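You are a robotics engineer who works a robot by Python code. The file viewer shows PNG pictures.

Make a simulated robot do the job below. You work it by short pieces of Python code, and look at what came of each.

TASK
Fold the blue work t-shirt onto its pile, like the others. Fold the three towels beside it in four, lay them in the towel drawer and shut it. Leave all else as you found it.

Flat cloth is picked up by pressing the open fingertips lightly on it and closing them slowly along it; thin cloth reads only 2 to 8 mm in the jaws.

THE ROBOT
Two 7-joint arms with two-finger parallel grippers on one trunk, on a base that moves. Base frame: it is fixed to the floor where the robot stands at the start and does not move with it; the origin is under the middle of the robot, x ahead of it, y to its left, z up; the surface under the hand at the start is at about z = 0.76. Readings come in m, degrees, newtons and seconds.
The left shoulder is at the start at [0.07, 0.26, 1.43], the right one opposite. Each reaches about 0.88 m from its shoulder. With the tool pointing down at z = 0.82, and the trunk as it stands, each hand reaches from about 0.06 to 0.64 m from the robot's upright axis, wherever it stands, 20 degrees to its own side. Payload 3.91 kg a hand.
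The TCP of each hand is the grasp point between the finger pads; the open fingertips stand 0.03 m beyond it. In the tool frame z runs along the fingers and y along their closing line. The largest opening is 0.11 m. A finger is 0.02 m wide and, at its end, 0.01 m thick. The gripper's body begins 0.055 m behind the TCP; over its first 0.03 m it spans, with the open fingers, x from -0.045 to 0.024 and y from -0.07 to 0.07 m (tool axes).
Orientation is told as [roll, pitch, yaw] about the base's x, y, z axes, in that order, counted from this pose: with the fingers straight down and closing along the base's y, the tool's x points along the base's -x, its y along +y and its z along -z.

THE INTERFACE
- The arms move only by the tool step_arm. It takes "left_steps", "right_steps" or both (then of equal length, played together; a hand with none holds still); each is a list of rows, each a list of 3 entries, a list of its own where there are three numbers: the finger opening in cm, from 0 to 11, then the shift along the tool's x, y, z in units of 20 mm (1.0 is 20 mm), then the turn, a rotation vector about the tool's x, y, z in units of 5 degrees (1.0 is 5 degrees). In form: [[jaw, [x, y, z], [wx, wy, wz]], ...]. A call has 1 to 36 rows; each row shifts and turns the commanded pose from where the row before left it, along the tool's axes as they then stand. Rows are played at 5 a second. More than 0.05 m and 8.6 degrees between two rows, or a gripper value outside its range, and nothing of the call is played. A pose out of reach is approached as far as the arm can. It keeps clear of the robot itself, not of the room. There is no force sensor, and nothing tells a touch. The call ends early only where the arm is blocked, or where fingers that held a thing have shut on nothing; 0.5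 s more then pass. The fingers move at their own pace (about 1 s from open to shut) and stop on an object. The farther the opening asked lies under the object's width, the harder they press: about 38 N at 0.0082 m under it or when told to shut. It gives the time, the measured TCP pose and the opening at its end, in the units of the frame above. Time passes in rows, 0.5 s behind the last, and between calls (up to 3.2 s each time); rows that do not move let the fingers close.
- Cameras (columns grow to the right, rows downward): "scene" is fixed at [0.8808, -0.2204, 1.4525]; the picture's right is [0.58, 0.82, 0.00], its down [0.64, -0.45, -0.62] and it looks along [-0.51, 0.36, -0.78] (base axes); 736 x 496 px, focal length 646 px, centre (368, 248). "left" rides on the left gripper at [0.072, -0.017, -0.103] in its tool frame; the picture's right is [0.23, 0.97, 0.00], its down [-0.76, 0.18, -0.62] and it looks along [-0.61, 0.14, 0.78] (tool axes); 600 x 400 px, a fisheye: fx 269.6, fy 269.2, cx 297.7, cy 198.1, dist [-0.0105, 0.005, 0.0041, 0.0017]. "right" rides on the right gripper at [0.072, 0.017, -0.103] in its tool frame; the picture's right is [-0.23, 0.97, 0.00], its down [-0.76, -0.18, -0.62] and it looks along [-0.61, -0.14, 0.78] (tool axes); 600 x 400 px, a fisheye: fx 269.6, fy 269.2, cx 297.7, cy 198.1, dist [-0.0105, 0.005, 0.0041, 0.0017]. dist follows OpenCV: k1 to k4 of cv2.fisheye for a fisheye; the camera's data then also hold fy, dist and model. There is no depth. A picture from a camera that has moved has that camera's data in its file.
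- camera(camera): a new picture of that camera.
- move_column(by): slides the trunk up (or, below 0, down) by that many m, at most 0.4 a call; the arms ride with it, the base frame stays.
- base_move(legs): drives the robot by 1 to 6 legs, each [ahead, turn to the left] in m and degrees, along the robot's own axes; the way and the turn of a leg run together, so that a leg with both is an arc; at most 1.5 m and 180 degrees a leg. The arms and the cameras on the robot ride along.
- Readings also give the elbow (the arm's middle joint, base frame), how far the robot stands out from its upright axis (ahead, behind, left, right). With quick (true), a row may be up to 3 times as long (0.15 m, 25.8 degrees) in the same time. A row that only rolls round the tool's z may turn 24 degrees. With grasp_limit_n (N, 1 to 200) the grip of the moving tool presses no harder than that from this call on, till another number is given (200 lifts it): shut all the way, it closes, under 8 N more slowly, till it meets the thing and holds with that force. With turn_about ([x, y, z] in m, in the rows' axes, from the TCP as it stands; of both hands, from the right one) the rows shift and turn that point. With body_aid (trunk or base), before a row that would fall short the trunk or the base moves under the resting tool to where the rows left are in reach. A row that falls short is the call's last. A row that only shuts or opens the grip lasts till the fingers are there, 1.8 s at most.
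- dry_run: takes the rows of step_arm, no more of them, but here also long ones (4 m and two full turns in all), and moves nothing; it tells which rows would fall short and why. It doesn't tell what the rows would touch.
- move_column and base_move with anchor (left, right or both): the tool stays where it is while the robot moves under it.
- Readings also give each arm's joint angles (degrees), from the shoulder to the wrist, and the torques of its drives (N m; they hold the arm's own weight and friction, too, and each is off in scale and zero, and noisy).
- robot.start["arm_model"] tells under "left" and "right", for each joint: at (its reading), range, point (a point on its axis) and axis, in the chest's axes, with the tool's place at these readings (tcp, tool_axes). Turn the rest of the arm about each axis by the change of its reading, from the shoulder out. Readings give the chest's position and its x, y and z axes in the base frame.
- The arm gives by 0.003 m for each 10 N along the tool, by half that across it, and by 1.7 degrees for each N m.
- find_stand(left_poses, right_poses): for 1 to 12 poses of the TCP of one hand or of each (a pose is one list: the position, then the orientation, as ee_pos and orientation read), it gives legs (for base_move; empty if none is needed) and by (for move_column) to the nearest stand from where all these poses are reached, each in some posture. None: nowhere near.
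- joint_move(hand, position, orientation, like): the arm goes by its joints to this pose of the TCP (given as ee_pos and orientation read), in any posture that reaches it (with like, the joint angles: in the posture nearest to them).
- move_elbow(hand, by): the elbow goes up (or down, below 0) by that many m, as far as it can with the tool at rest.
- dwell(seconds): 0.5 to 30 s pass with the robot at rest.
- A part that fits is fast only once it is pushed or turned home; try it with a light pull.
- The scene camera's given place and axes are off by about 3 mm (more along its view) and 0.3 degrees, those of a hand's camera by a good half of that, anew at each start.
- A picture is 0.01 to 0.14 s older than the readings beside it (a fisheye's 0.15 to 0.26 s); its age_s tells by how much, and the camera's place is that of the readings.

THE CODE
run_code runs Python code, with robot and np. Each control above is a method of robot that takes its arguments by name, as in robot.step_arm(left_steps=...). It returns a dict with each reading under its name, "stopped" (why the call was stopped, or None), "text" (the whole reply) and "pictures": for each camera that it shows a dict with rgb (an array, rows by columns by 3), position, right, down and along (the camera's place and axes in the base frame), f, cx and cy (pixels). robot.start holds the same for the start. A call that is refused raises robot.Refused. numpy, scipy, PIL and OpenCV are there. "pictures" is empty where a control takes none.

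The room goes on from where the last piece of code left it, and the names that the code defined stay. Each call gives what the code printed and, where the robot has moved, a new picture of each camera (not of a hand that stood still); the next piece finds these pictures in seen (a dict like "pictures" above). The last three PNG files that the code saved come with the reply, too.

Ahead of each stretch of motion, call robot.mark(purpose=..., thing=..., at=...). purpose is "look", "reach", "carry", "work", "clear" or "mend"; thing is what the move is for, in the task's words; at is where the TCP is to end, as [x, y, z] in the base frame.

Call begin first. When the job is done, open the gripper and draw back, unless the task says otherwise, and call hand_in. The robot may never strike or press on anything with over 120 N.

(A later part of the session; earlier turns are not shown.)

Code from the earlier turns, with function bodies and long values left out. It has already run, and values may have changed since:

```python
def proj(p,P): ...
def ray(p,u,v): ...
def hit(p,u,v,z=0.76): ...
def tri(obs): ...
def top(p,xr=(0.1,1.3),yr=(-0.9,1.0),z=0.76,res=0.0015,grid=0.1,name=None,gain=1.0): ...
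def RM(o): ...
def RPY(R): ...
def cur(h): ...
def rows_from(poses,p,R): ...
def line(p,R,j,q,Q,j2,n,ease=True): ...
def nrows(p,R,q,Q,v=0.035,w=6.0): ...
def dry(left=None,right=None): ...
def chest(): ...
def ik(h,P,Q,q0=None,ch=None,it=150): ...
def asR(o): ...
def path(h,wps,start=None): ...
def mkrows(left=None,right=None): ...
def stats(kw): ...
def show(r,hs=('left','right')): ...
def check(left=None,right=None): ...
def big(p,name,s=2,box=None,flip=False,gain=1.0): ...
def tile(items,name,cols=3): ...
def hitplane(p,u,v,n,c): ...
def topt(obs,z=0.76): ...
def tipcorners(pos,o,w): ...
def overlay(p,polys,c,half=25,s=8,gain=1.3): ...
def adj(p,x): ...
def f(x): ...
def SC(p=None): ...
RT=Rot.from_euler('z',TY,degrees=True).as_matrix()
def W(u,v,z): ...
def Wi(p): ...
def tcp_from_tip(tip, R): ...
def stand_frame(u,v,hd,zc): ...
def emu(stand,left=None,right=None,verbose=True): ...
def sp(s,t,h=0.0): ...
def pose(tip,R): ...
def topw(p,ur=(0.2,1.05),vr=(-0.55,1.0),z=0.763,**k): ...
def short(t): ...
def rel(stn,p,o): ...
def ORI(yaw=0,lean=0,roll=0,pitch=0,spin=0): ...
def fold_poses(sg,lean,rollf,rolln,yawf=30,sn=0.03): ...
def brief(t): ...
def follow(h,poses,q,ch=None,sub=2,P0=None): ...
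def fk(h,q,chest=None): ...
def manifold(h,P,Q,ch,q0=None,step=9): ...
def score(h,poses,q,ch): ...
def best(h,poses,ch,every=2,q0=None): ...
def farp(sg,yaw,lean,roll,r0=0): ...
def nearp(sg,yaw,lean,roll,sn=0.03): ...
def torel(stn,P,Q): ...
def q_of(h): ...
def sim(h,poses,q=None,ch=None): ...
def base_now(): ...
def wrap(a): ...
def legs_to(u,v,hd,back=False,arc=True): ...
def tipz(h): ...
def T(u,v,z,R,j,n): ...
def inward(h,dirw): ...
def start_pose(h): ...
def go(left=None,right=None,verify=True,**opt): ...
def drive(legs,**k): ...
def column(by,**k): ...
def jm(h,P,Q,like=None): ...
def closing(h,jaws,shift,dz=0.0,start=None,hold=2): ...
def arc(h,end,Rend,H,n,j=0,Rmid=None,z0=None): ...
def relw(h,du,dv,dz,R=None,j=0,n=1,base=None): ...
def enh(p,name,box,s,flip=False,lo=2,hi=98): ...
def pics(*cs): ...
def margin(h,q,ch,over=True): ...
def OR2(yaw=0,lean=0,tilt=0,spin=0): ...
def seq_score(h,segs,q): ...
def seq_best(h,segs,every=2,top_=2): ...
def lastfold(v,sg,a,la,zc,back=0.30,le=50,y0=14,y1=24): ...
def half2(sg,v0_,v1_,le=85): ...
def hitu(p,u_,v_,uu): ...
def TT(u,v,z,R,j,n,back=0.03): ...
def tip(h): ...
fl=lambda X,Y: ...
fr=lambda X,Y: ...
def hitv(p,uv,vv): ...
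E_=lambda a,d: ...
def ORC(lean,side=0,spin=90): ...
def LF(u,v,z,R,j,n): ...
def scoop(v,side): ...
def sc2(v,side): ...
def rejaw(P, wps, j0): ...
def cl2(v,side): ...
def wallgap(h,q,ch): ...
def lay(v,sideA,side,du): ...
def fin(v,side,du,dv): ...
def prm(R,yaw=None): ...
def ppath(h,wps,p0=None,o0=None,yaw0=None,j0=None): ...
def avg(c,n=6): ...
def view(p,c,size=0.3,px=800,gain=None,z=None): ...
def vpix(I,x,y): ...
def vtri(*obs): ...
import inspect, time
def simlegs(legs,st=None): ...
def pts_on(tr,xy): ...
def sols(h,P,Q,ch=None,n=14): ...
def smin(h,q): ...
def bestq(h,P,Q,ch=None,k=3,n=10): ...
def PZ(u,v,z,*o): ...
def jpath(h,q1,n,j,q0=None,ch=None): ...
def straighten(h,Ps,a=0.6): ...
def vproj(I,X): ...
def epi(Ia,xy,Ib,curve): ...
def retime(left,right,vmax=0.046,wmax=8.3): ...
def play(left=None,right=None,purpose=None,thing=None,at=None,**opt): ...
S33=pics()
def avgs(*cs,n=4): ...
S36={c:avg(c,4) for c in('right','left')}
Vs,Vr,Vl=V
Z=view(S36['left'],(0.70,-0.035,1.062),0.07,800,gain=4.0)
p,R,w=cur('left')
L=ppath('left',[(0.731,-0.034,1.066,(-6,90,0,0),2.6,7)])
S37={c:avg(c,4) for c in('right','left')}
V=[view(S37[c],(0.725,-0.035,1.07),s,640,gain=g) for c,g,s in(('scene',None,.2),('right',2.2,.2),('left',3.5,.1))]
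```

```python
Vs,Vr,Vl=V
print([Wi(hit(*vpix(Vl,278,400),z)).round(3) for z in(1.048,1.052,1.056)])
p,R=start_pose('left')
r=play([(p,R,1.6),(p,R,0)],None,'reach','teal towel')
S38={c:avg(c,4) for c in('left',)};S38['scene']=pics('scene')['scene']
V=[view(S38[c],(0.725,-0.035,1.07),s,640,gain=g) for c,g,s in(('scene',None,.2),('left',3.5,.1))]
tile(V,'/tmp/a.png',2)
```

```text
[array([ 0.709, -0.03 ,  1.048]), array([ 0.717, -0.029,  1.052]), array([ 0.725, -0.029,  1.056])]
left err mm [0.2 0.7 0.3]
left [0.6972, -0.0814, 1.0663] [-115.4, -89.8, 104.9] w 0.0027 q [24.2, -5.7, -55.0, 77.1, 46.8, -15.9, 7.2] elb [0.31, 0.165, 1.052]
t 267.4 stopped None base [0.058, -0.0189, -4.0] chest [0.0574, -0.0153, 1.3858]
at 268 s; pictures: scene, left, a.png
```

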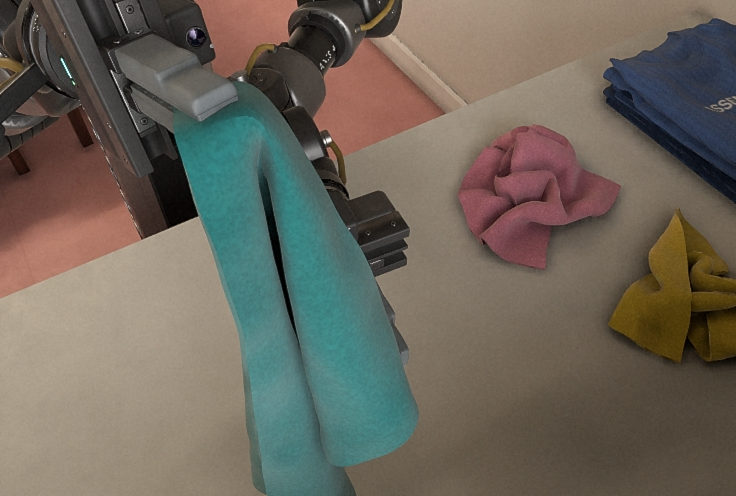

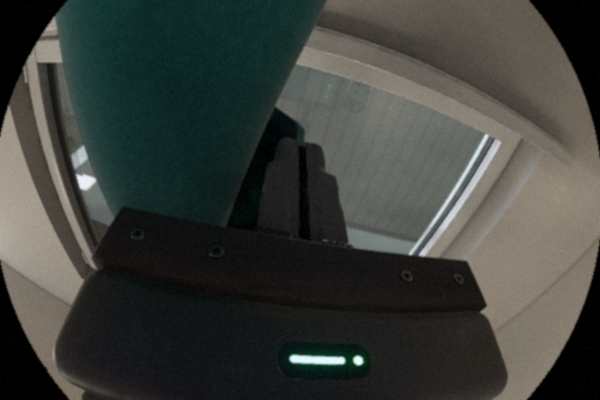

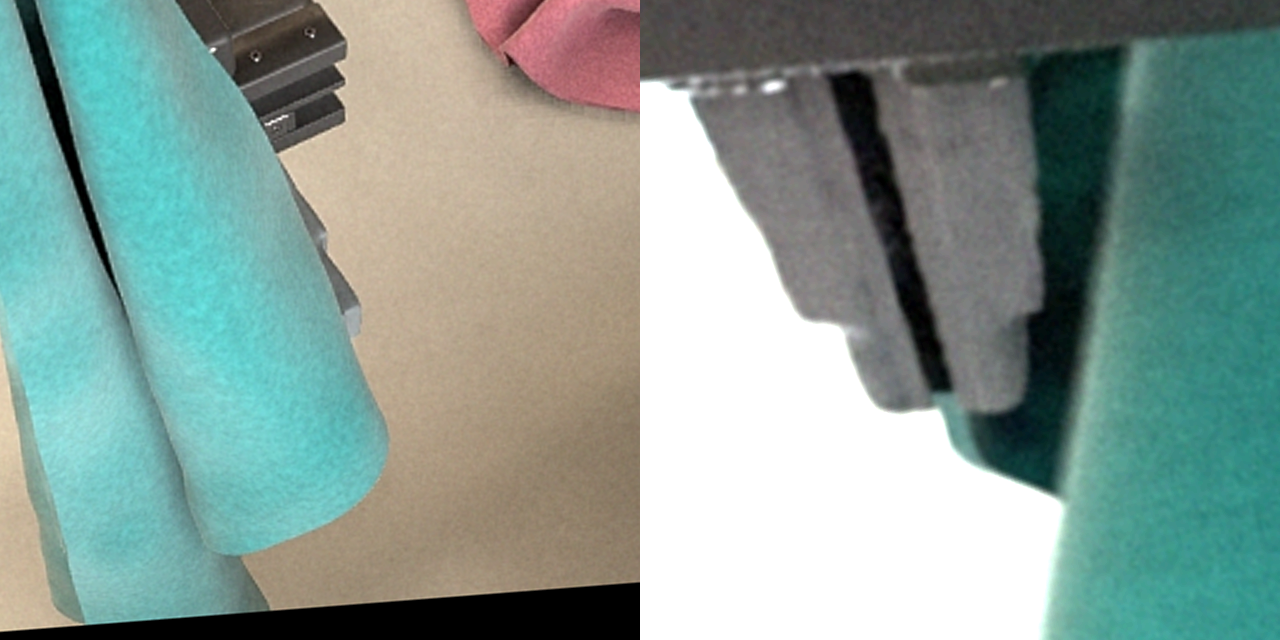

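```python
Rr=ppath('right',[(0.67,-0.112,1.275,(15,100,0,90),0,7),(0.64,-0.12,1.265,(18,95,0,90),0,6),(0.60,-0.123,1.25,(20,92,0,90),0,5)])
L=ppath('left',[(0.685,0.045,1.125,(-16,90,0,-35),0,7),(0.64,0.092,1.205,(-20,92,0,-72),0,6),(0.60,0.101,1.25,(-20,92,0,-90),0,5)])
sim('right',Rr);sim('left',L)
def gaps(L,Rr): return np.array([np.linalg.norm(a[0]+.03*a[1][:,2]-b[0]-.03*b[1][:,2]) for a,b in zip(L,Rr)]).round(3)
print(gaps(L,Rr))
ok=check(L,Rr)
s=S38['scene']
for px in((196,103),(243,104),(172,164),(170,208),(190,166),(230,193),(88,106),(105,135),(137,130),(173,110)):print(px,Wi(hit(S33['scene'],*px,0.01)).round(3))
```

```text
right margin 5.6 j4 at 17 / 18 end [  8.    7.5 -22.2 138.4   3.  -51.2 -82.4] elbow [ 0.187 -0.323  1.017] min elbow z 1.017
left margin 5.5 j4 at 17 / 18 end [ 27.3  27.2 -60.5 138.5  50.4 -49.7 -90.5] elbow [0.329 0.376 1.083] min elbow z 1.047
[0.226 0.224 0.222 0.22  0.219 0.218 0.218 0.217 0.217 0.217 0.219 0.22  0.22  0.221 0.222 0.223 0.223 0.224]
{'left_steps': (18, np.float64(0.0187), np.float64(6.8)), 'right_steps': (18, np.float64(0.0097), np.float64(1.0))}
every row is in reach
(196, 103) [-0.917  0.263  0.01 ]
(243, 104) [-0.829  0.4    0.01 ]
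(172, 164) [-0.676  0.085  0.01 ]
(170, 208) [-0.503  0.013  0.01 ]
(190, 166) [-0.639  0.13   0.01 ]
(230, 193) [-0.467  0.191  0.01 ]
(88, 106) [-1.092 -0.059  0.01 ]
(105, 135) [-0.918 -0.054  0.01 ]
(137, 130) [-0.888  0.044  0.01 ]
(173, 110) [-0.923  0.182  0.01 ]
at 271 s; pictures: scene
```

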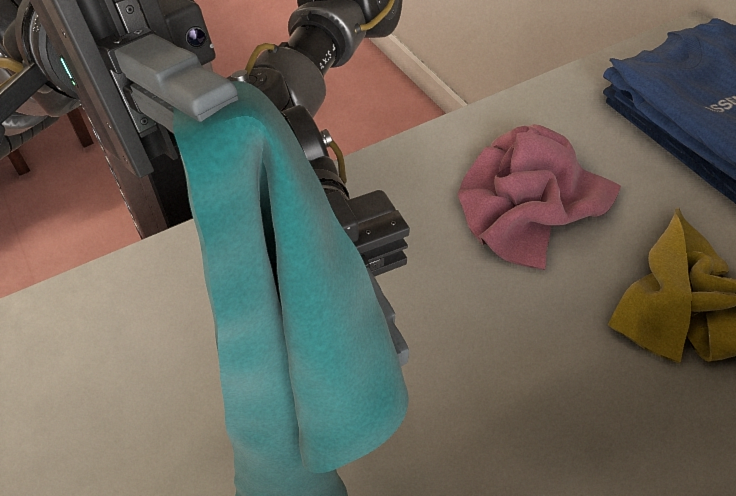

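```python
import warnings;warnings.filterwarnings('ignore')
for zc in(1.43,1.2,1.0):
  ch=stand_frame(-0.17,0,0,zc)
  for u in(0.21,0.25):
    for o in((-20,60,0,-90),(-20,90,0,-90),(-20,120,0,-90),(-40,90,0,-90),(-55,90,0,-90)):
        b=bestq('left',*PZ(u,0.112,1.12,*o),ch=ch,k=1,n=6);print(zc,u,o,b[0] if b else None)
```

```text
1.43 0.21 (-20, 60, 0, -90) None
1.43 0.21 (-20, 90, 0, -90) (array([-21.,  25., -48., 134.,  33.,  -9., -97.]), 10, 'j4', np.float64(0.126))
1.43 0.21 (-20, 120, 0, -90) (array([-10.,  25., -61., 108.,  48.,  34., -80.]), 34, 'wrcol', np.float64(0.129))
1.43 0.21 (-40, 90, 0, -90) (array([-26.,  26., -18., 132., -12.,  -6., -74.]), 12, 'j4', np.float64(0.135))
1.43 0.21 (-55, 90, 0, -90) (array([-19.,  26.,  -5., 128., -37.,   3., -64.]), 16, 'j4', np.float64(0.136))
1.43 0.25 (-20, 60, 0, -90) None
1.43 0.25 (-20, 90, 0, -90) (array([-14.,  25., -49., 130.,  34., -13., -93.]), 14, 'j4', np.float64(0.125))
1.43 0.25 (-20, 120, 0, -90) (array([ -4.,  25., -62., 105.,  51.,  30., -76.]), 33, 'j5', np.float64(0.127))
1.43 0.25 (-40, 90, 0, -90) (array([-19.,  25., -18., 129., -14.,  -8., -71.]), 15, 'j4', np.float64(0.136))
1.43 0.25 (-55, 90, 0, -90) (array([-13.,  22.,  -3., 123., -43.,   2., -62.]), 21, 'j4', np.float64(0.137))
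1.2 0.21 (-20, 60, 0, -90) None
1.2 0.21 (-20, 90, 0, -90) None
1.2 0.21 (-20, 120, 0, -90) None
1.2 0.21 (-40, 90, 0, -90) None
1.2 0.21 (-55, 90, 0, -90) None
1.2 0.25 (-20, 60, 0, -90) None
1.2 0.25 (-20, 90, 0, -90) None
1.2 0.25 (-20, 120, 0, -90) None
1.2 0.25 (-40, 90, 0, -90) None
1.2 0.25 (-55, 90, 0, -90) None
1.0 0.21 (-20, 60, 0, -90) None
1.0 0.21 (-20, 90, 0, -90) None
1.0 0.21 (-20, 120, 0, -90) None
1.0 0.21 (-40, 90, 0, -90) None
1.0 0.21 (-55, 90, 0, -90) None
1.0 0.25 (-20, 60, 0, -90) (array([ 165.,   31., -100.,  142.,  -62.,    1.,  102.]), 2, 'j4', np.float64(0.117))
1.0 0.25 (-20, 90, 0, -90) None
1.0 0.25 (-20, 120, 0, -90) None
1.0 0.25 (-40, 90, 0, -90) None
1.0 0.25 (-55, 90, 0, -90) None
at 271 s; pictures: none, as the robot has not moved
```

```python
Rr=ppath('right',[(0.67,-0.112,1.275,(15,103,0,90),0,7),(0.64,-0.12,1.265,(19,103,0,90),0,6),(0.60,-0.123,1.25,(22,103,0,90),0,5)])
L=ppath('left',[(0.685,0.045,1.125,(-16,94,0,-35),0,7),(0.64,0.092,1.205,(-21,100,0,-72),0,6),(0.60,0.101,1.25,(-22,103,0,-90),0,5)])
sim('right',Rr);sim('left',L)
r=play(L,Rr,'work','teal towel')
```

```text
right margin 9.7 j2 at 0 / 18 end [  3.9   9.7 -21.7 133.2   2.3 -30.3 -80.9] elbow [ 0.159 -0.336  1.014] min elbow z 1.014
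left margin 11.1 j4 at 17 / 18 end [ 27.   32.1 -65.8 132.9  48.9 -30.1 -81.2] elbow [0.321 0.405 1.093] min elbow z 1.046
left err mm [-0.5  1.1 -0.6]
right err mm [-0.4  0.1  0. ]
left [0.5791, 0.0708, 1.2427] [102.9, -0.2, -116.1] w 0.0027 q [26.7, 32.1, -65.5, 133.1, 48.9, -30.2, -81.3] elb [0.319, 0.405, 1.091]
right [0.5611, -0.1754, 1.2433] [-103.1, 0.3, 107.6] w 0.0027 q [3.8, 9.7, -21.9, 133.3, 2.7, -30.3, -81.5] elb [0.159, -0.335, 1.013]
t 275.3 stopped None base [0.058, -0.0189, -4.0] chest [0.0574, -0.015, 1.3854]
at 275 s; pictures: scene, right, left
```

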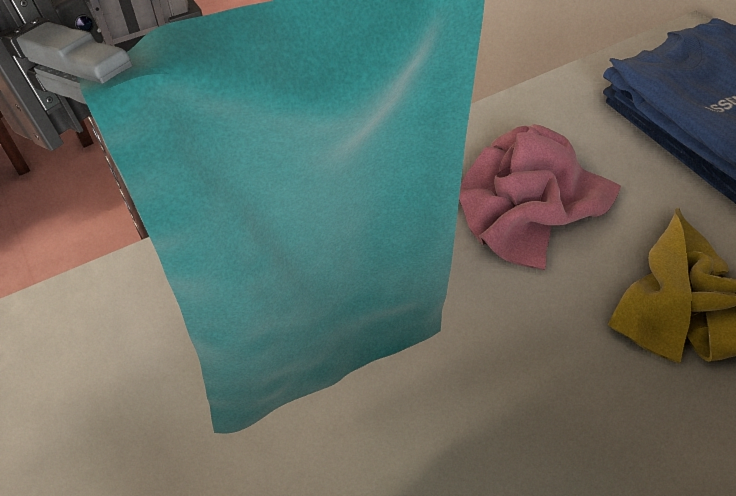

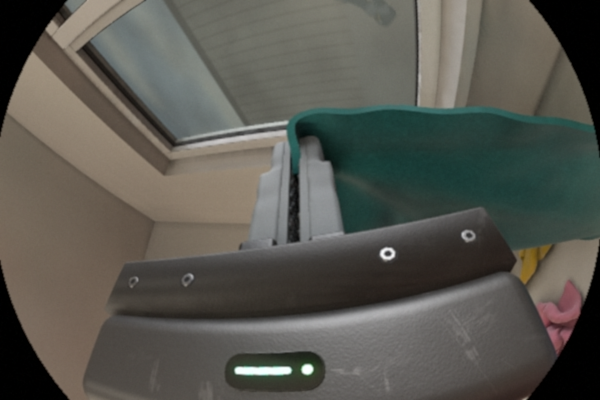

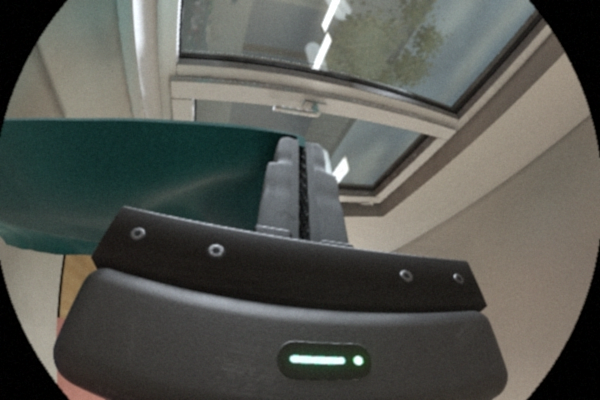

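```python
S39=pics()
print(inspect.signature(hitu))
def on(p,x,y,axis,val):
    d=RT.T@ray(p,x,y);o=Wi(p['position']);return (o+d*(val-o[axis])/d[axis]).round(3)
for px in((215,433),(441,331)):
    print([on(S39['scene'],*px,0,u) for u in(0.60,0.615,0.63)])
V=[view(S39[c],(0.61,-0.01,1.0),0.6,640) for c in('scene','right','left')]
tile(V,'/tmp/a.png',3)
```

```text
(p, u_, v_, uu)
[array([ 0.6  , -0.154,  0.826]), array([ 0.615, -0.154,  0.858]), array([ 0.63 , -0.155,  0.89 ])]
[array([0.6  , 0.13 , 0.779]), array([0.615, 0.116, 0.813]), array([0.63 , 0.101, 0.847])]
at 279 s; pictures: a.png
```

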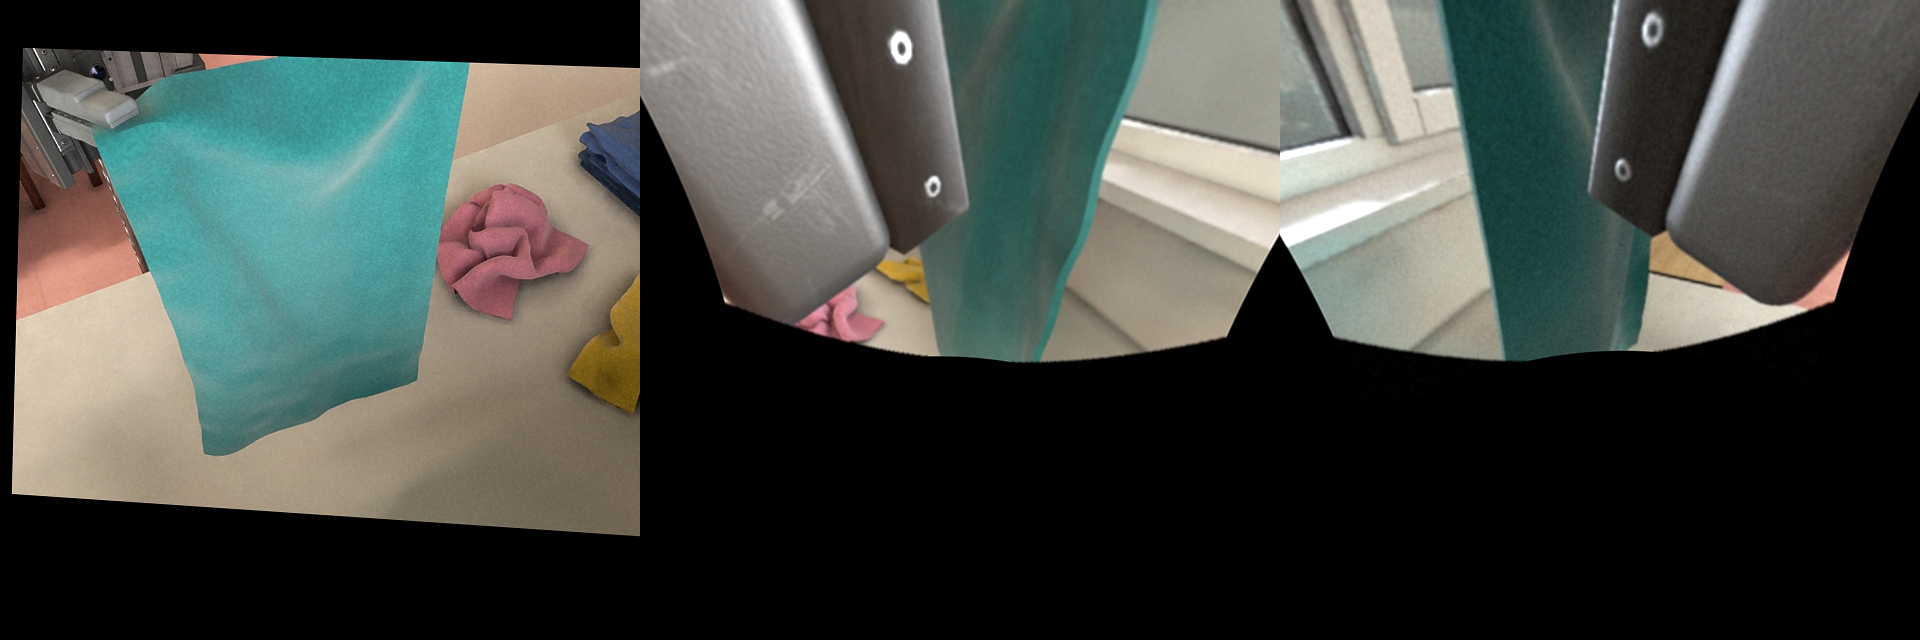

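```python
Vs,Vr,Vl=V
for xy in((165,5),(197,180),(226,355)):print('left edge',epi(Vl,xy,Vs,[(468,63),(445,215),(417,380)]))
for xy in((512,5),(460,170),(423,280),(398,355)):print('right edge',epi(Vr,xy,Vs,[(95,135),(145,270),(197,390),(203,452)]))
print('right edge by left',epi(Vl,(358,340),Vs,[(95,135),(145,270),(197,390),(203,452)]),'left edge by right',epi(Vr,(292,350),Vs,[(468,63),(445,215),(417,380)]))
```

```text
left edge (array([0.616 , 0.0999, 1.2121]), array([0.0002, 0.0002]))
left edge (array([0.613 , 0.1064, 1.1596]), array([0., 0.]))
left edge (array([0.6137, 0.1132, 1.0658]), array([0.0001, 0.0001]))
right edge (array([ 0.6082, -0.1434,  1.2102]), array([0.0004, 0.0004]))
right edge (array([ 0.6047, -0.1431,  1.1679]), array([0.0005, 0.0005]))
right edge (array([ 0.5979, -0.1433,  1.1255]), array([0.0005, 0.0005]))
right edge (array([ 0.5954, -0.1411,  1.0796]), array([0.0001, 0.    ]))
right edge by left (array([ 0.6089, -0.1516,  0.8537]), array([0.0002, 0.0002])) left edge by right (array([0.6232, 0.1198, 0.8373]), array([0.0016, 0.0016]))
at 279 s; pictures: none, as the robot has not moved
```

```python
legs=[[-0.06,30],[-0.13,0],[-0.06,-30.3]]
print(simlegs(legs)[-1])
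robot.mark(purpose='carry',thing='teal towel',at=[float(a) for a in W(0.35,-0.11,1.29)])
r=column(0.04)
r=drive(legs);show(r);print(tip('left'),tip('right'))
```

```text
[-0.1685 -0.1072 -0.0623]
chest z 1.4252 stopped None
legs [[-0.06, 30], [-0.13, 0], [-0.06, -30.3]] -> base(table frame) [-0.173 -0.111  0.41   1.425] stopped None
left [0.3413, -0.0109, 1.2833] [103.0, 0.2, -115.9] w 0.0027 q [27.5, 32.4, -66.5, 133.1, 49.6, -30.3, -81.5] elb [0.084, 0.324, 1.134]
right [0.3236, -0.2567, 1.2839] [-102.9, 0.0, 107.8] w 0.0027 q [4.0, 9.9, -22.2, 133.5, 3.1, -30.8, -81.3] elb [-0.077, -0.419, 1.053]
t 284.6 stopped None base [-0.1827, -0.0995, -3.7] chest [-0.1807, -0.0983, 1.4252]
[0.3683 0.0033 1.29  ] [ 0.3686 -0.2214  1.2906]
at 285 s; pictures: scene, right, left
```

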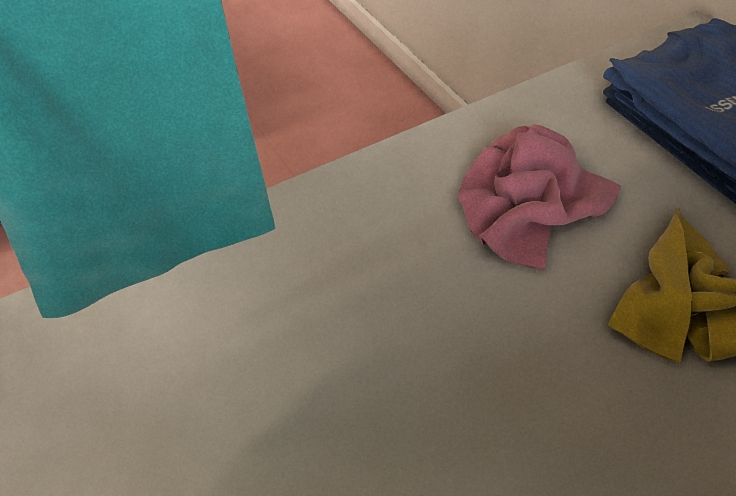

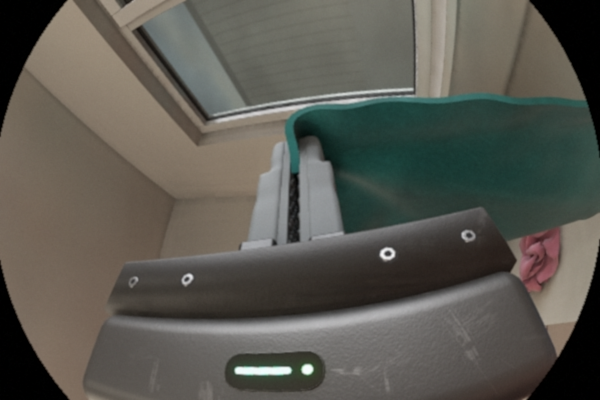

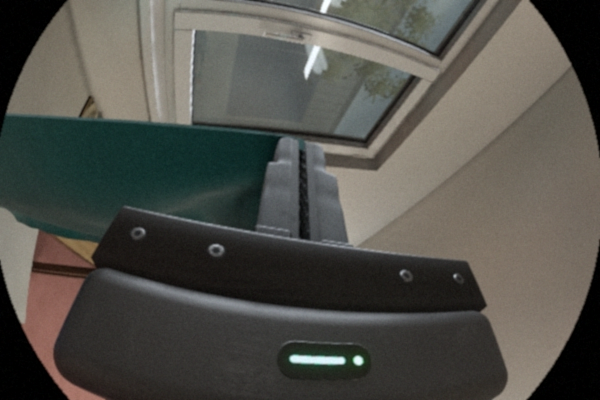

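```python
S40=pics('scene')
def shifted(p,d):
    q=dict(p);q['position']=np.asarray(p['position'])+RT@np.asarray(d);return q
dl=tip('left')-np.array([0.5995,0.1015,1.2495])
for a,b in(((215,433),(44,318)),((441,331),(275,229))):
    X,res=tri([(shifted(S39['scene'],dl),*a),(S40['scene'],*b)]);print(Wi(X).round(3),res)
VC=-0.109;HW=0.1125
def two(wps,vc=None,hw=None):
    """wps: (u,z,yaw_in,lean,jaw,rows[,extra half width])"""
    vc=VC if vc is None else vc;hw=HW if hw is None else hw;out=[]
    for h,s in(('left',1),('right',-1)):
        out.append(ppath(h,[(w[0],vc+s*(hw+(w[6] if len(w)>6 else 0)),w[1],(-s*w[2],w[3],0,-s*90),w[4],w[5]) for w in wps]))
    return out
L,Rr=two([(0.25,1.215,24,108,0,7),(0.208,1.15,24,108,0,4),(0.21,1.11,24,106,0,3),(0.27,1.095,23,102,0,4),(0.40,1.005,22,90,0,8)])
qL=sim('left',L);qR=sim('right',Rr);print(gaps(L,Rr))
ok=check(L,Rr)
```

```text
[ 0.343 -0.262  0.799] [0.01139219794644571, 0.011392109995202244]
[0.368 0.03  0.806] [0.008031476607141996, 0.00803127885725325]
left margin 7.3 j4 at 3 / 26 end [ 17.2  27.1 -69.1  90.5  41.4  -4.4 -58.8] elbow [0.03  0.296 1.094] min elbow z 1.094
right margin 7.3 j4 at 3 / 26 end [ -2.6   9.3 -22.7  93.5   1.8   2.3 -82.3] elbow [-0.12  -0.413  1.049] min elbow z 1.049
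[0.225 0.225 0.225 0.225 0.225 0.225 0.225 0.225 0.225 0.225 0.225 0.225 0.225 0.225 0.225 0.225 0.225 0.225 0.225 0.225 0.225 0.225 0.225 0.225 0.225 0.225]
{'left_steps': (26, np.float64(0.0225), np.float64(1.8)), 'right_steps': (26, np.float64(0.0225), np.float64(1.8))}
every row is in reach
at 288 s; pictures: scene
```

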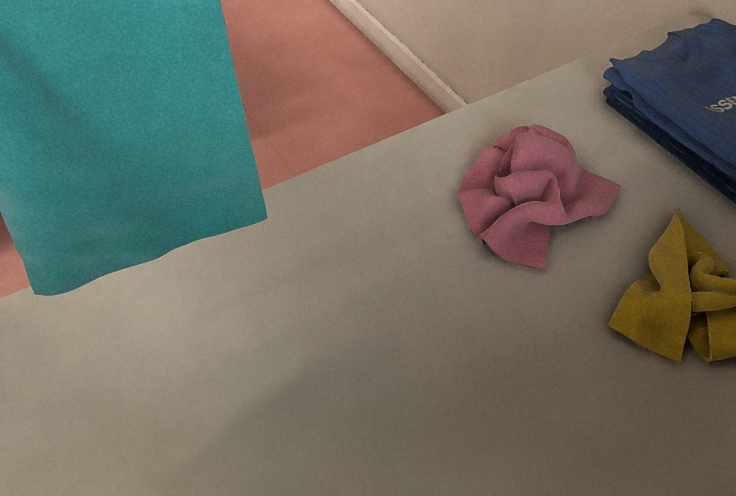

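```python
for a,b in(((215,433),(34,294)),((441,331),(267,218))):
    X,res=tri([(shifted(S39['scene'],dl),*a),(S40['scene'],*b)]);print(Wi(X).round(3),res)
L,Rr=two([(0.33,1.275,23,106,0,3),(0.235,1.225,24,112,0,6),(0.206,1.18,24,112,0,4),(0.208,1.115,24,108,0,4),(0.27,1.097,23,102,0,4),(0.40,1.005,22,90,0,9)])
qL=sim('left',L);qR=sim('right',Rr)
if check(L,Rr): r=play(L,Rr,'work','teal towel')
```

```text
[ 0.375 -0.256  0.874] [0.004134604055194599, 0.004134480251488662]
[0.386 0.014 0.851] [0.004826961067918275, 0.004826731263229514]
left margin 7.4 j4 at 5 / 30 end [ 17.2  27.1 -69.1  90.5  41.4  -4.4 -58.8] elbow [0.03  0.296 1.094] min elbow z 1.094
right margin 7.5 j4 at 5 / 30 end [ -2.6   9.2 -22.6  93.5   1.6   2.3 -82.4] elbow [-0.12  -0.412  1.049] min elbow z 1.049
{'left_steps': (30, np.float64(0.02), np.float64(1.6)), 'right_steps': (30, np.float64(0.02), np.float64(1.6))}
every row is in reach
left err mm [-0.5  1.1  0.5]
right err mm [-0.6 -0.1  0.6]
left [0.3718, -0.0115, 1.0055] [90.1, 0.0, -116.3] w 0.0023 q [16.5, 27.0, -67.7, 90.8, 40.3, -4.0, -59.4] elb [0.026, 0.296, 1.093]
right [0.3535, -0.2595, 1.0056] [-89.9, 0.1, 107.7] w 0.0027 q [-2.6, 9.6, -23.0, 93.7, 2.1, 2.0, -82.2] elb [-0.12, -0.414, 1.049]
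t 297.3 stopped None base [-0.1827, -0.0995, -3.7] chest [-0.1813, -0.0977, 1.4249]
at 297 s; pictures: scene, right, left
```

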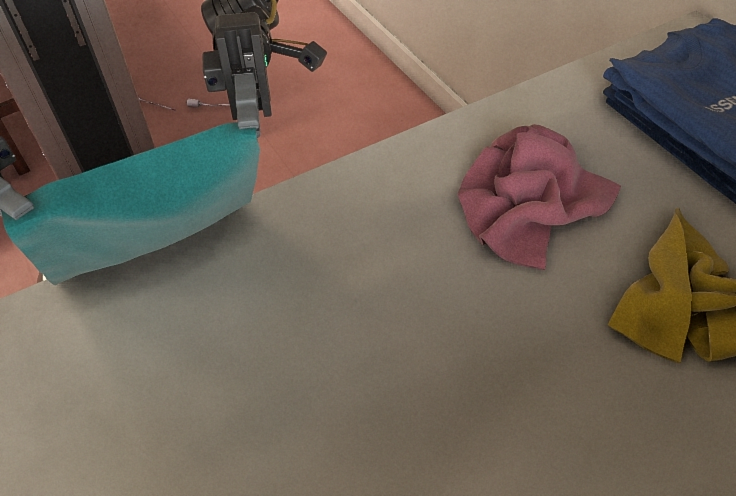

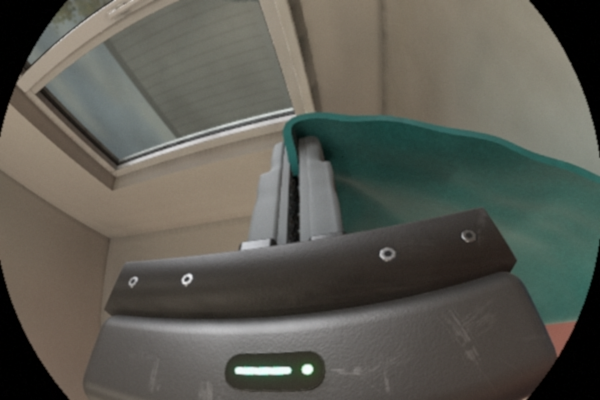

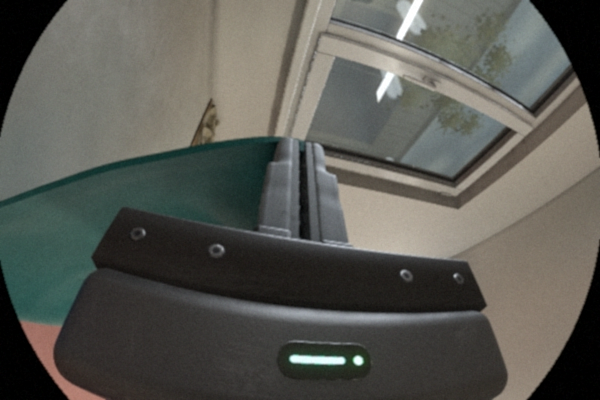

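```python
S41={c:avg(c,3) for c in('scene','right','left')}
V=[view(S41[c],(0.28,-0.11,0.78),0.45,640) for c in('scene','right','left')]
tile(V,'/tmp/a.png',3)
for c,px in(('right',(560,322)),('right',(585,319)),('left',(22,319)),('left',(55,323))):print(c,on(S41[c],*px,2,0.76),on(S41[c],*px,2,0.75))
print(on(S41['scene'],55,283,2,0.763),on(S41['scene'],250,203,2,0.763))
```

```text
right [ 0.248 -0.07   0.76 ] [ 0.246 -0.058  0.75 ]
right [ 0.247 -0.111  0.76 ] [ 0.244 -0.101  0.75 ]
left [ 0.251 -0.123  0.76 ] [ 0.248 -0.134  0.75 ]
left [ 0.252 -0.185  0.76 ] [ 0.25  -0.199  0.75 ]
[ 0.274 -0.251  0.763] [0.277 0.025 0.763]
at 298 s; pictures: a.png
```

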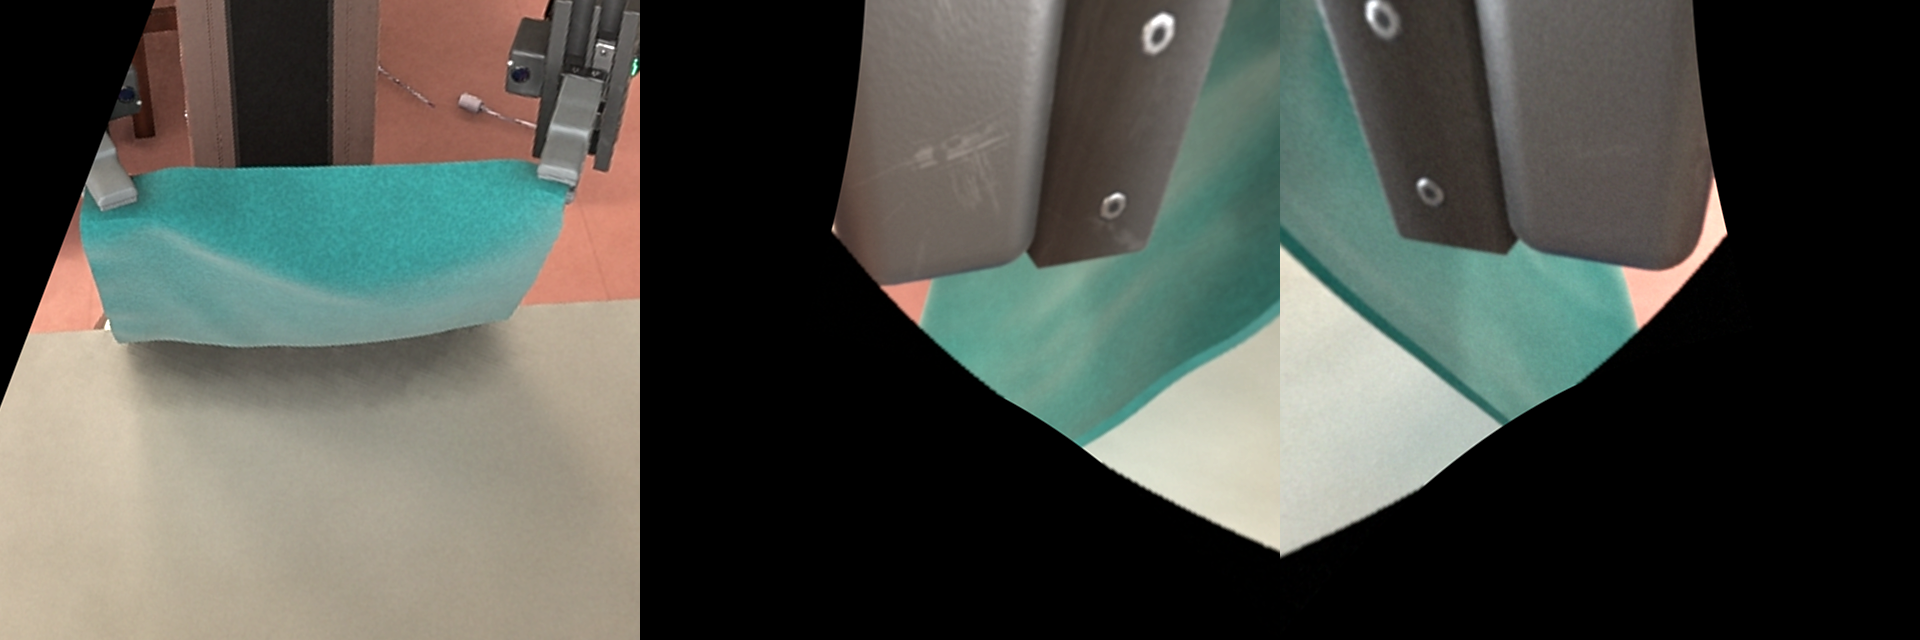

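```python
c,C=chest()
for dz in(-0.10,-0.16,-0.22):
    ch=(c+[0,0,dz],C)
    L,Rr=two([(0.48,0.95,21,82,0,6),(0.575,0.89,20,70,0,7),(0.46,0.94,20,75,0,7),(0.35,0.87,22,85,0,7),(0.262,0.775,22,90,0,8),(0.20,0.775,22,90,0,4)])
    for h,t in(('left',L),('right',Rr)):
        q=q_of(h);p,R=start_pose(h)
        for k in range(1,7):q=ik(h,p,R,q0=q,ch=(c+[0,0,dz*k/6],C),it=12)[0]
        sim(h,t,q,ch)
print([on(S41['scene'],*px,2,0.76) for px in((0,297),(20,290),(260,192),(330,162),(460,108))])
```

```text
left margin 26.0 j5 at 38 / 39 end [ -4.3  21.4 -74.   74.7  58.   20.3 -58.3] elbow [-0.106  0.268  0.962] min elbow z 0.96
right margin 21.0 j2 at 12 / 39 end [-22.2   9.7 -27.9  81.6   9.2  32.4 -87.3] elbow [-0.248 -0.403  0.967] min elbow z 0.95
left margin 26.2 j5 at 38 / 39 end [ -3.9  27.9 -76.8  92.8  57.8  12.  -67.5] elbow [-0.101  0.308  0.917] min elbow z 0.914
right margin 22.5 j2 at 12 / 39 end [-26.6  12.3 -27.9  97.1   9.3  22.  -88.8] elbow [-0.275 -0.419  0.919] min elbow z 0.891
left margin 20.0 j4 at 0 / 39 end [ -3.8  32.2 -77.4 108.   57.2   5.3 -76.4] elbow [-0.098  0.334  0.869] min elbow z 0.866
right margin 19.2 j4 at 0 / 39 end [-29.7  14.  -27.7 110.6   9.3  12.2 -90.6] elbow [-0.294 -0.429  0.87 ] min elbow z 0.832
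[array([ 0.257, -0.318,  0.76 ]), array([ 0.259, -0.293,  0.76 ]), array([0.262, 0.048, 0.76 ]), array([0.26 , 0.166, 0.76 ]), array([0.26 , 0.412, 0.76 ])]
at 298 s; pictures: none, as the robot has not moved
```

```python
robot.mark(purpose='work',thing='teal towel',at=[float(a) for a in W(0.52,-0.11,0.90)])
r=column(-0.12,anchor='both');print(tip('left'),tip('right'))
L,Rr=two([(0.48,0.955,21,82,0,6),(0.545,0.905,20,74,0,8)])
r=play(L,Rr)
```

```text
chest z 1.3061 stopped None
[0.4003 0.0045 1.0059] [ 0.3998 -0.2218  1.0055]
left err mm [-0.4 -0.5 -1.1]
right err mm [0.2 0.5 0.4]
left [0.5171, -0.0251, 0.9122] [74.1, 0.1, -114.3] w 0.0023 q [35.7, 22.9, -62.9, 79.0, 14.9, -23.3, -45.0] elb [0.135, 0.264, 1.022]
right [0.4998, -0.2682, 0.9137] [-73.8, -0.2, 105.8] w 0.0027 q [20.1, 6.9, -22.1, 80.3, -4.8, -22.4, -75.2] elb [0.026, -0.406, 0.962]
t 303.9 stopped None base [-0.1827, -0.0995, -3.7] chest [-0.1807, -0.0979, 1.3061]
at 304 s; pictures: scene, right, left
```

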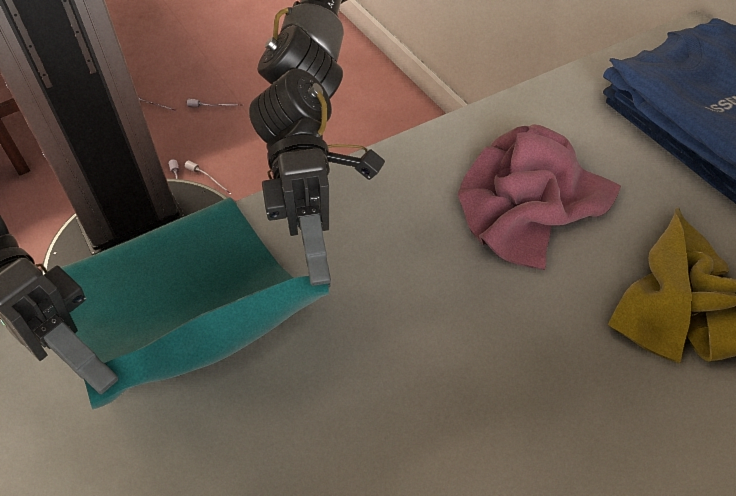

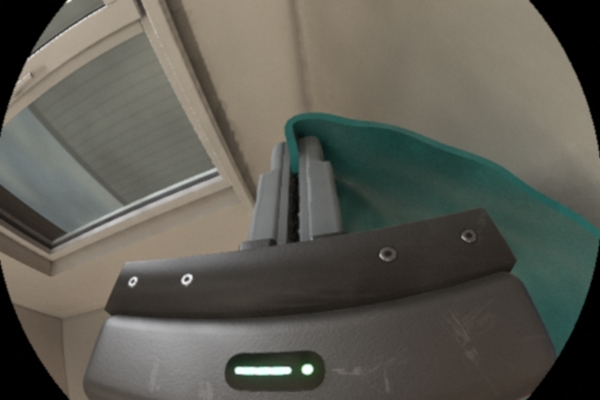

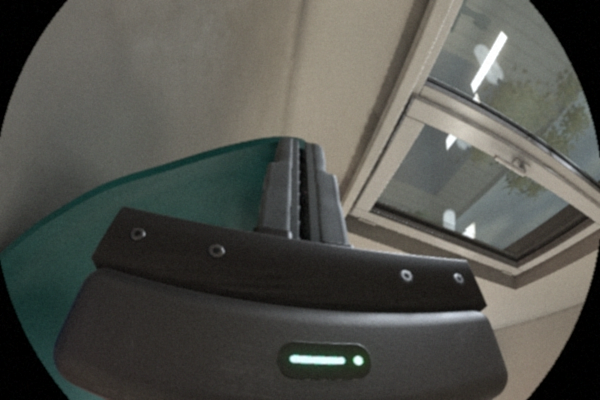

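```python
S42={c:avg(c,3) for c in('scene','right','left')}
topw(S42['scene'],(0.15,0.6),(-0.35,0.15),z=0.763,res=0.0006,grid=0.05,name='/tmp/a.png',gain=1.5)
big(S42['scene'],'/tmp/b.png',s=5,box=(170,170,340,310),gain=1.6)
V=[view(S42[c],(0.42,-0.11,0.80),0.45,640) for c in('right','left')]
tile(V,'/tmp/c.png',2)
```

```text
at 306 s; pictures: a.png, b.png, c.png
```

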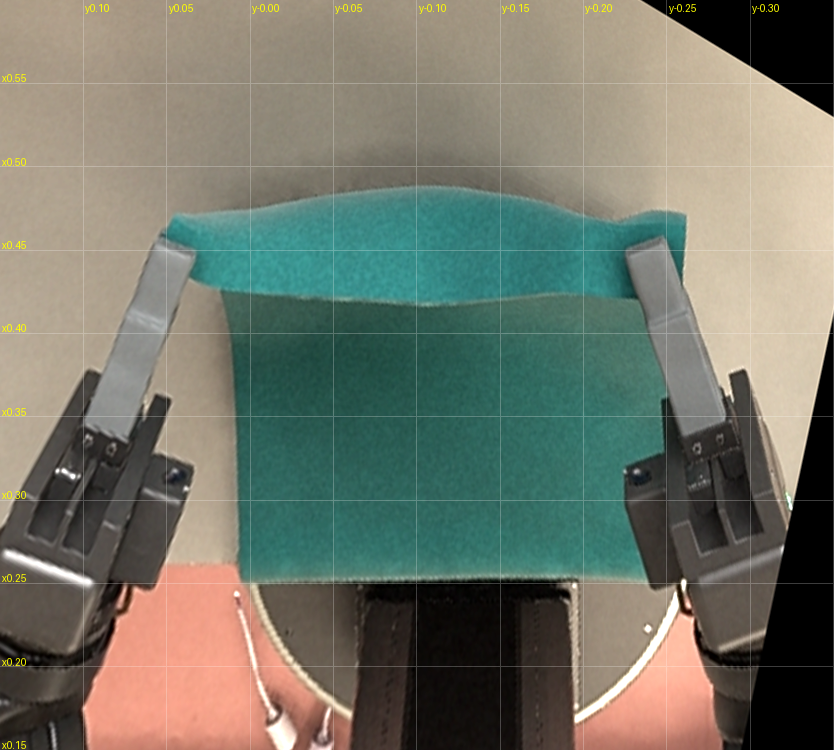

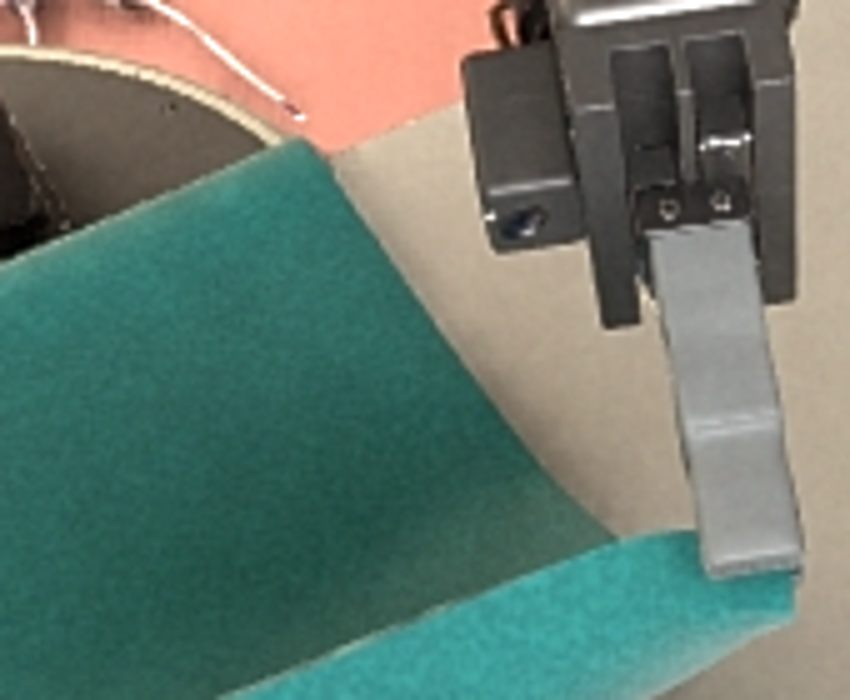

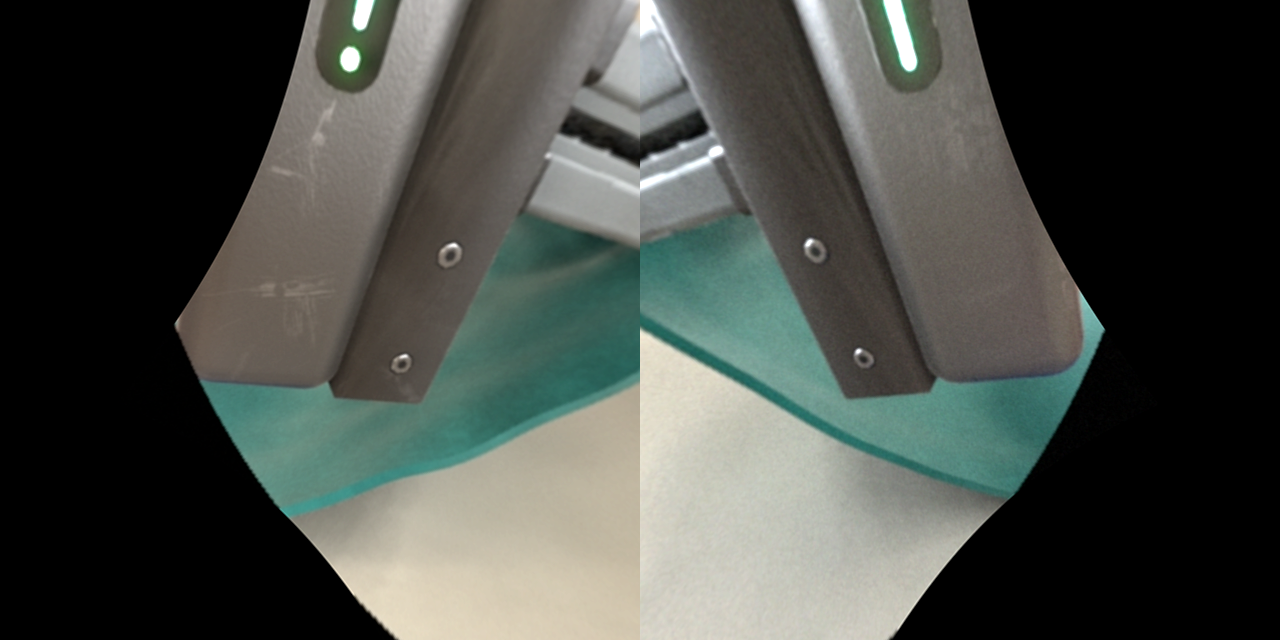

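```python
L,Rr=two([(0.585,0.895,20,70,0,6)])
sim('left',L);sim('right',Rr)
r=play(L,Rr)
S43={c:avg(c,3) for c in('scene',)}
topw(S43['scene'],(0.15,0.6),(-0.35,0.15),z=0.763,res=0.0006,grid=0.05,name='/tmp/a.png',gain=1.5)
```

```text
left margin 35.4 j2 at 5 / 6 end [ 40.9  19.4 -61.6  68.8   6.8 -21.7 -40.8] elbow [0.163 0.24  1.039] min elbow z 1.025
right margin 21.5 j2 at 5 / 6 end [ 27.3   5.5 -21.9  69.7  -7.4 -22.4 -74.2] elbow [ 0.068 -0.4    0.984] min elbow z 0.965
left err mm [ 0.1 -0.6 -1.6]
right err mm [ 0.4  0.1 -0.2]
left [0.5581, -0.0284, 0.9037] [69.9, 0.0, -114.3] w 0.0023 q [40.7, 19.2, -61.3, 68.6, 6.6, -21.6, -41.2] elb [0.1629, 0.239, 1.038]
right [0.5405, -0.2713, 0.9051] [-69.8, -0.3, 105.8] w 0.0027 q [27.4, 5.6, -22.0, 69.7, -7.7, -22.6, -73.7] elb [0.069, -0.401, 0.984]
t 307.6 stopped None base [-0.1827, -0.0995, -3.7] chest [-0.1803, -0.0979, 1.3061]
at 308 s; pictures: scene, right, left, a.png
```

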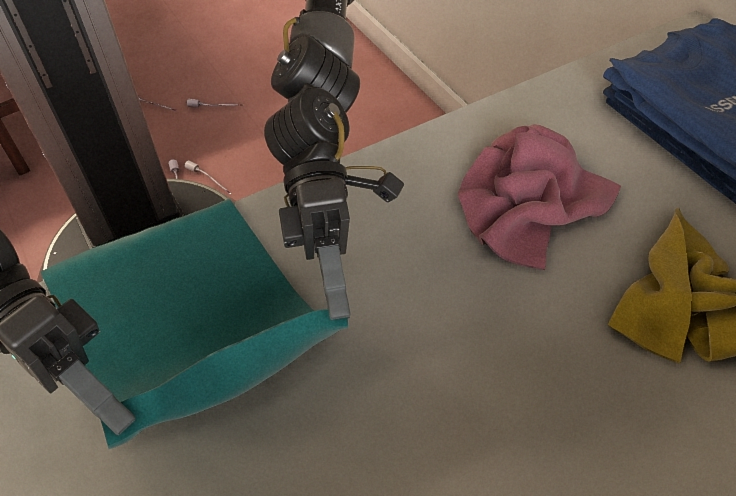

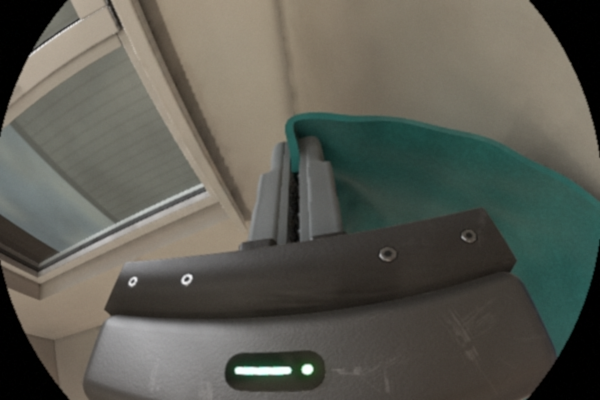

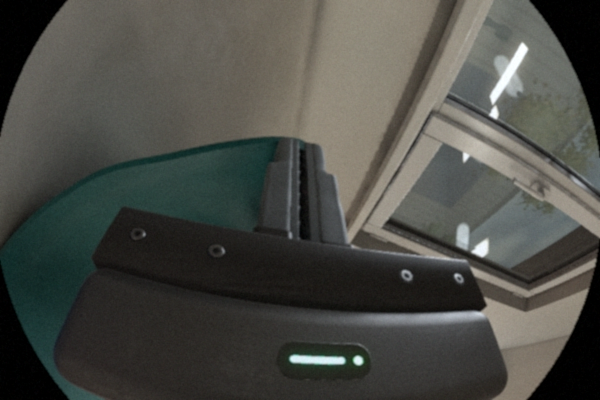

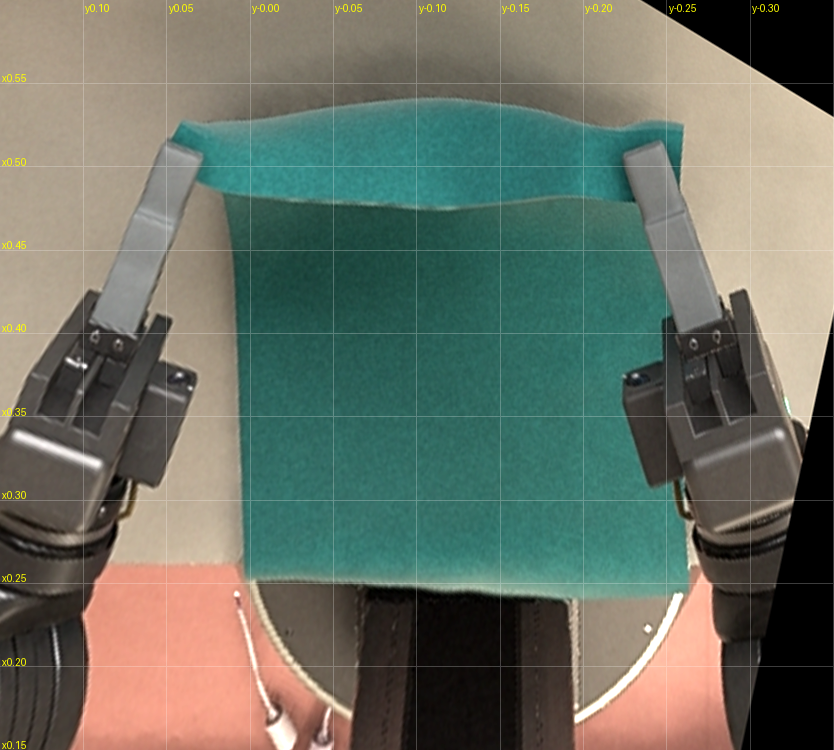

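```python
L=ppath('left',[(0.599,VC+HW,0.895,(-20,70,0,-90),0,3)])
r=play(L,None)
S44={c:avg(c,3) for c in('scene',)}
topw(S44['scene'],(0.15,0.6),(-0.35,0.15),z=0.763,res=0.0006,grid=0.05,name='/tmp/a.png',gain=1.5)
V=[view(avg(c,3),tip(c),0.09,500,gain=2.2) for c in('left','right')]+[view(S44['scene'],tip(c),0.09,500) for c in('left','right')]
tile(V,'/tmp/b.png',4)
```

```text
left err mm [ 0.4 -0.1 -1.3]
left [0.5723, -0.0289, 0.904] [69.9, 0.1, -114.3] w 0.0023 q [42.3, 17.8, -61.0, 64.6, 5.4, -19.5, -40.7] elb [0.171, 0.23, 1.044]
t 309.2 stopped None base [-0.1827, -0.0995, -3.7] chest [-0.1803, -0.0979, 1.3061]
at 309 s; pictures: scene, left, a.png, b.png
```

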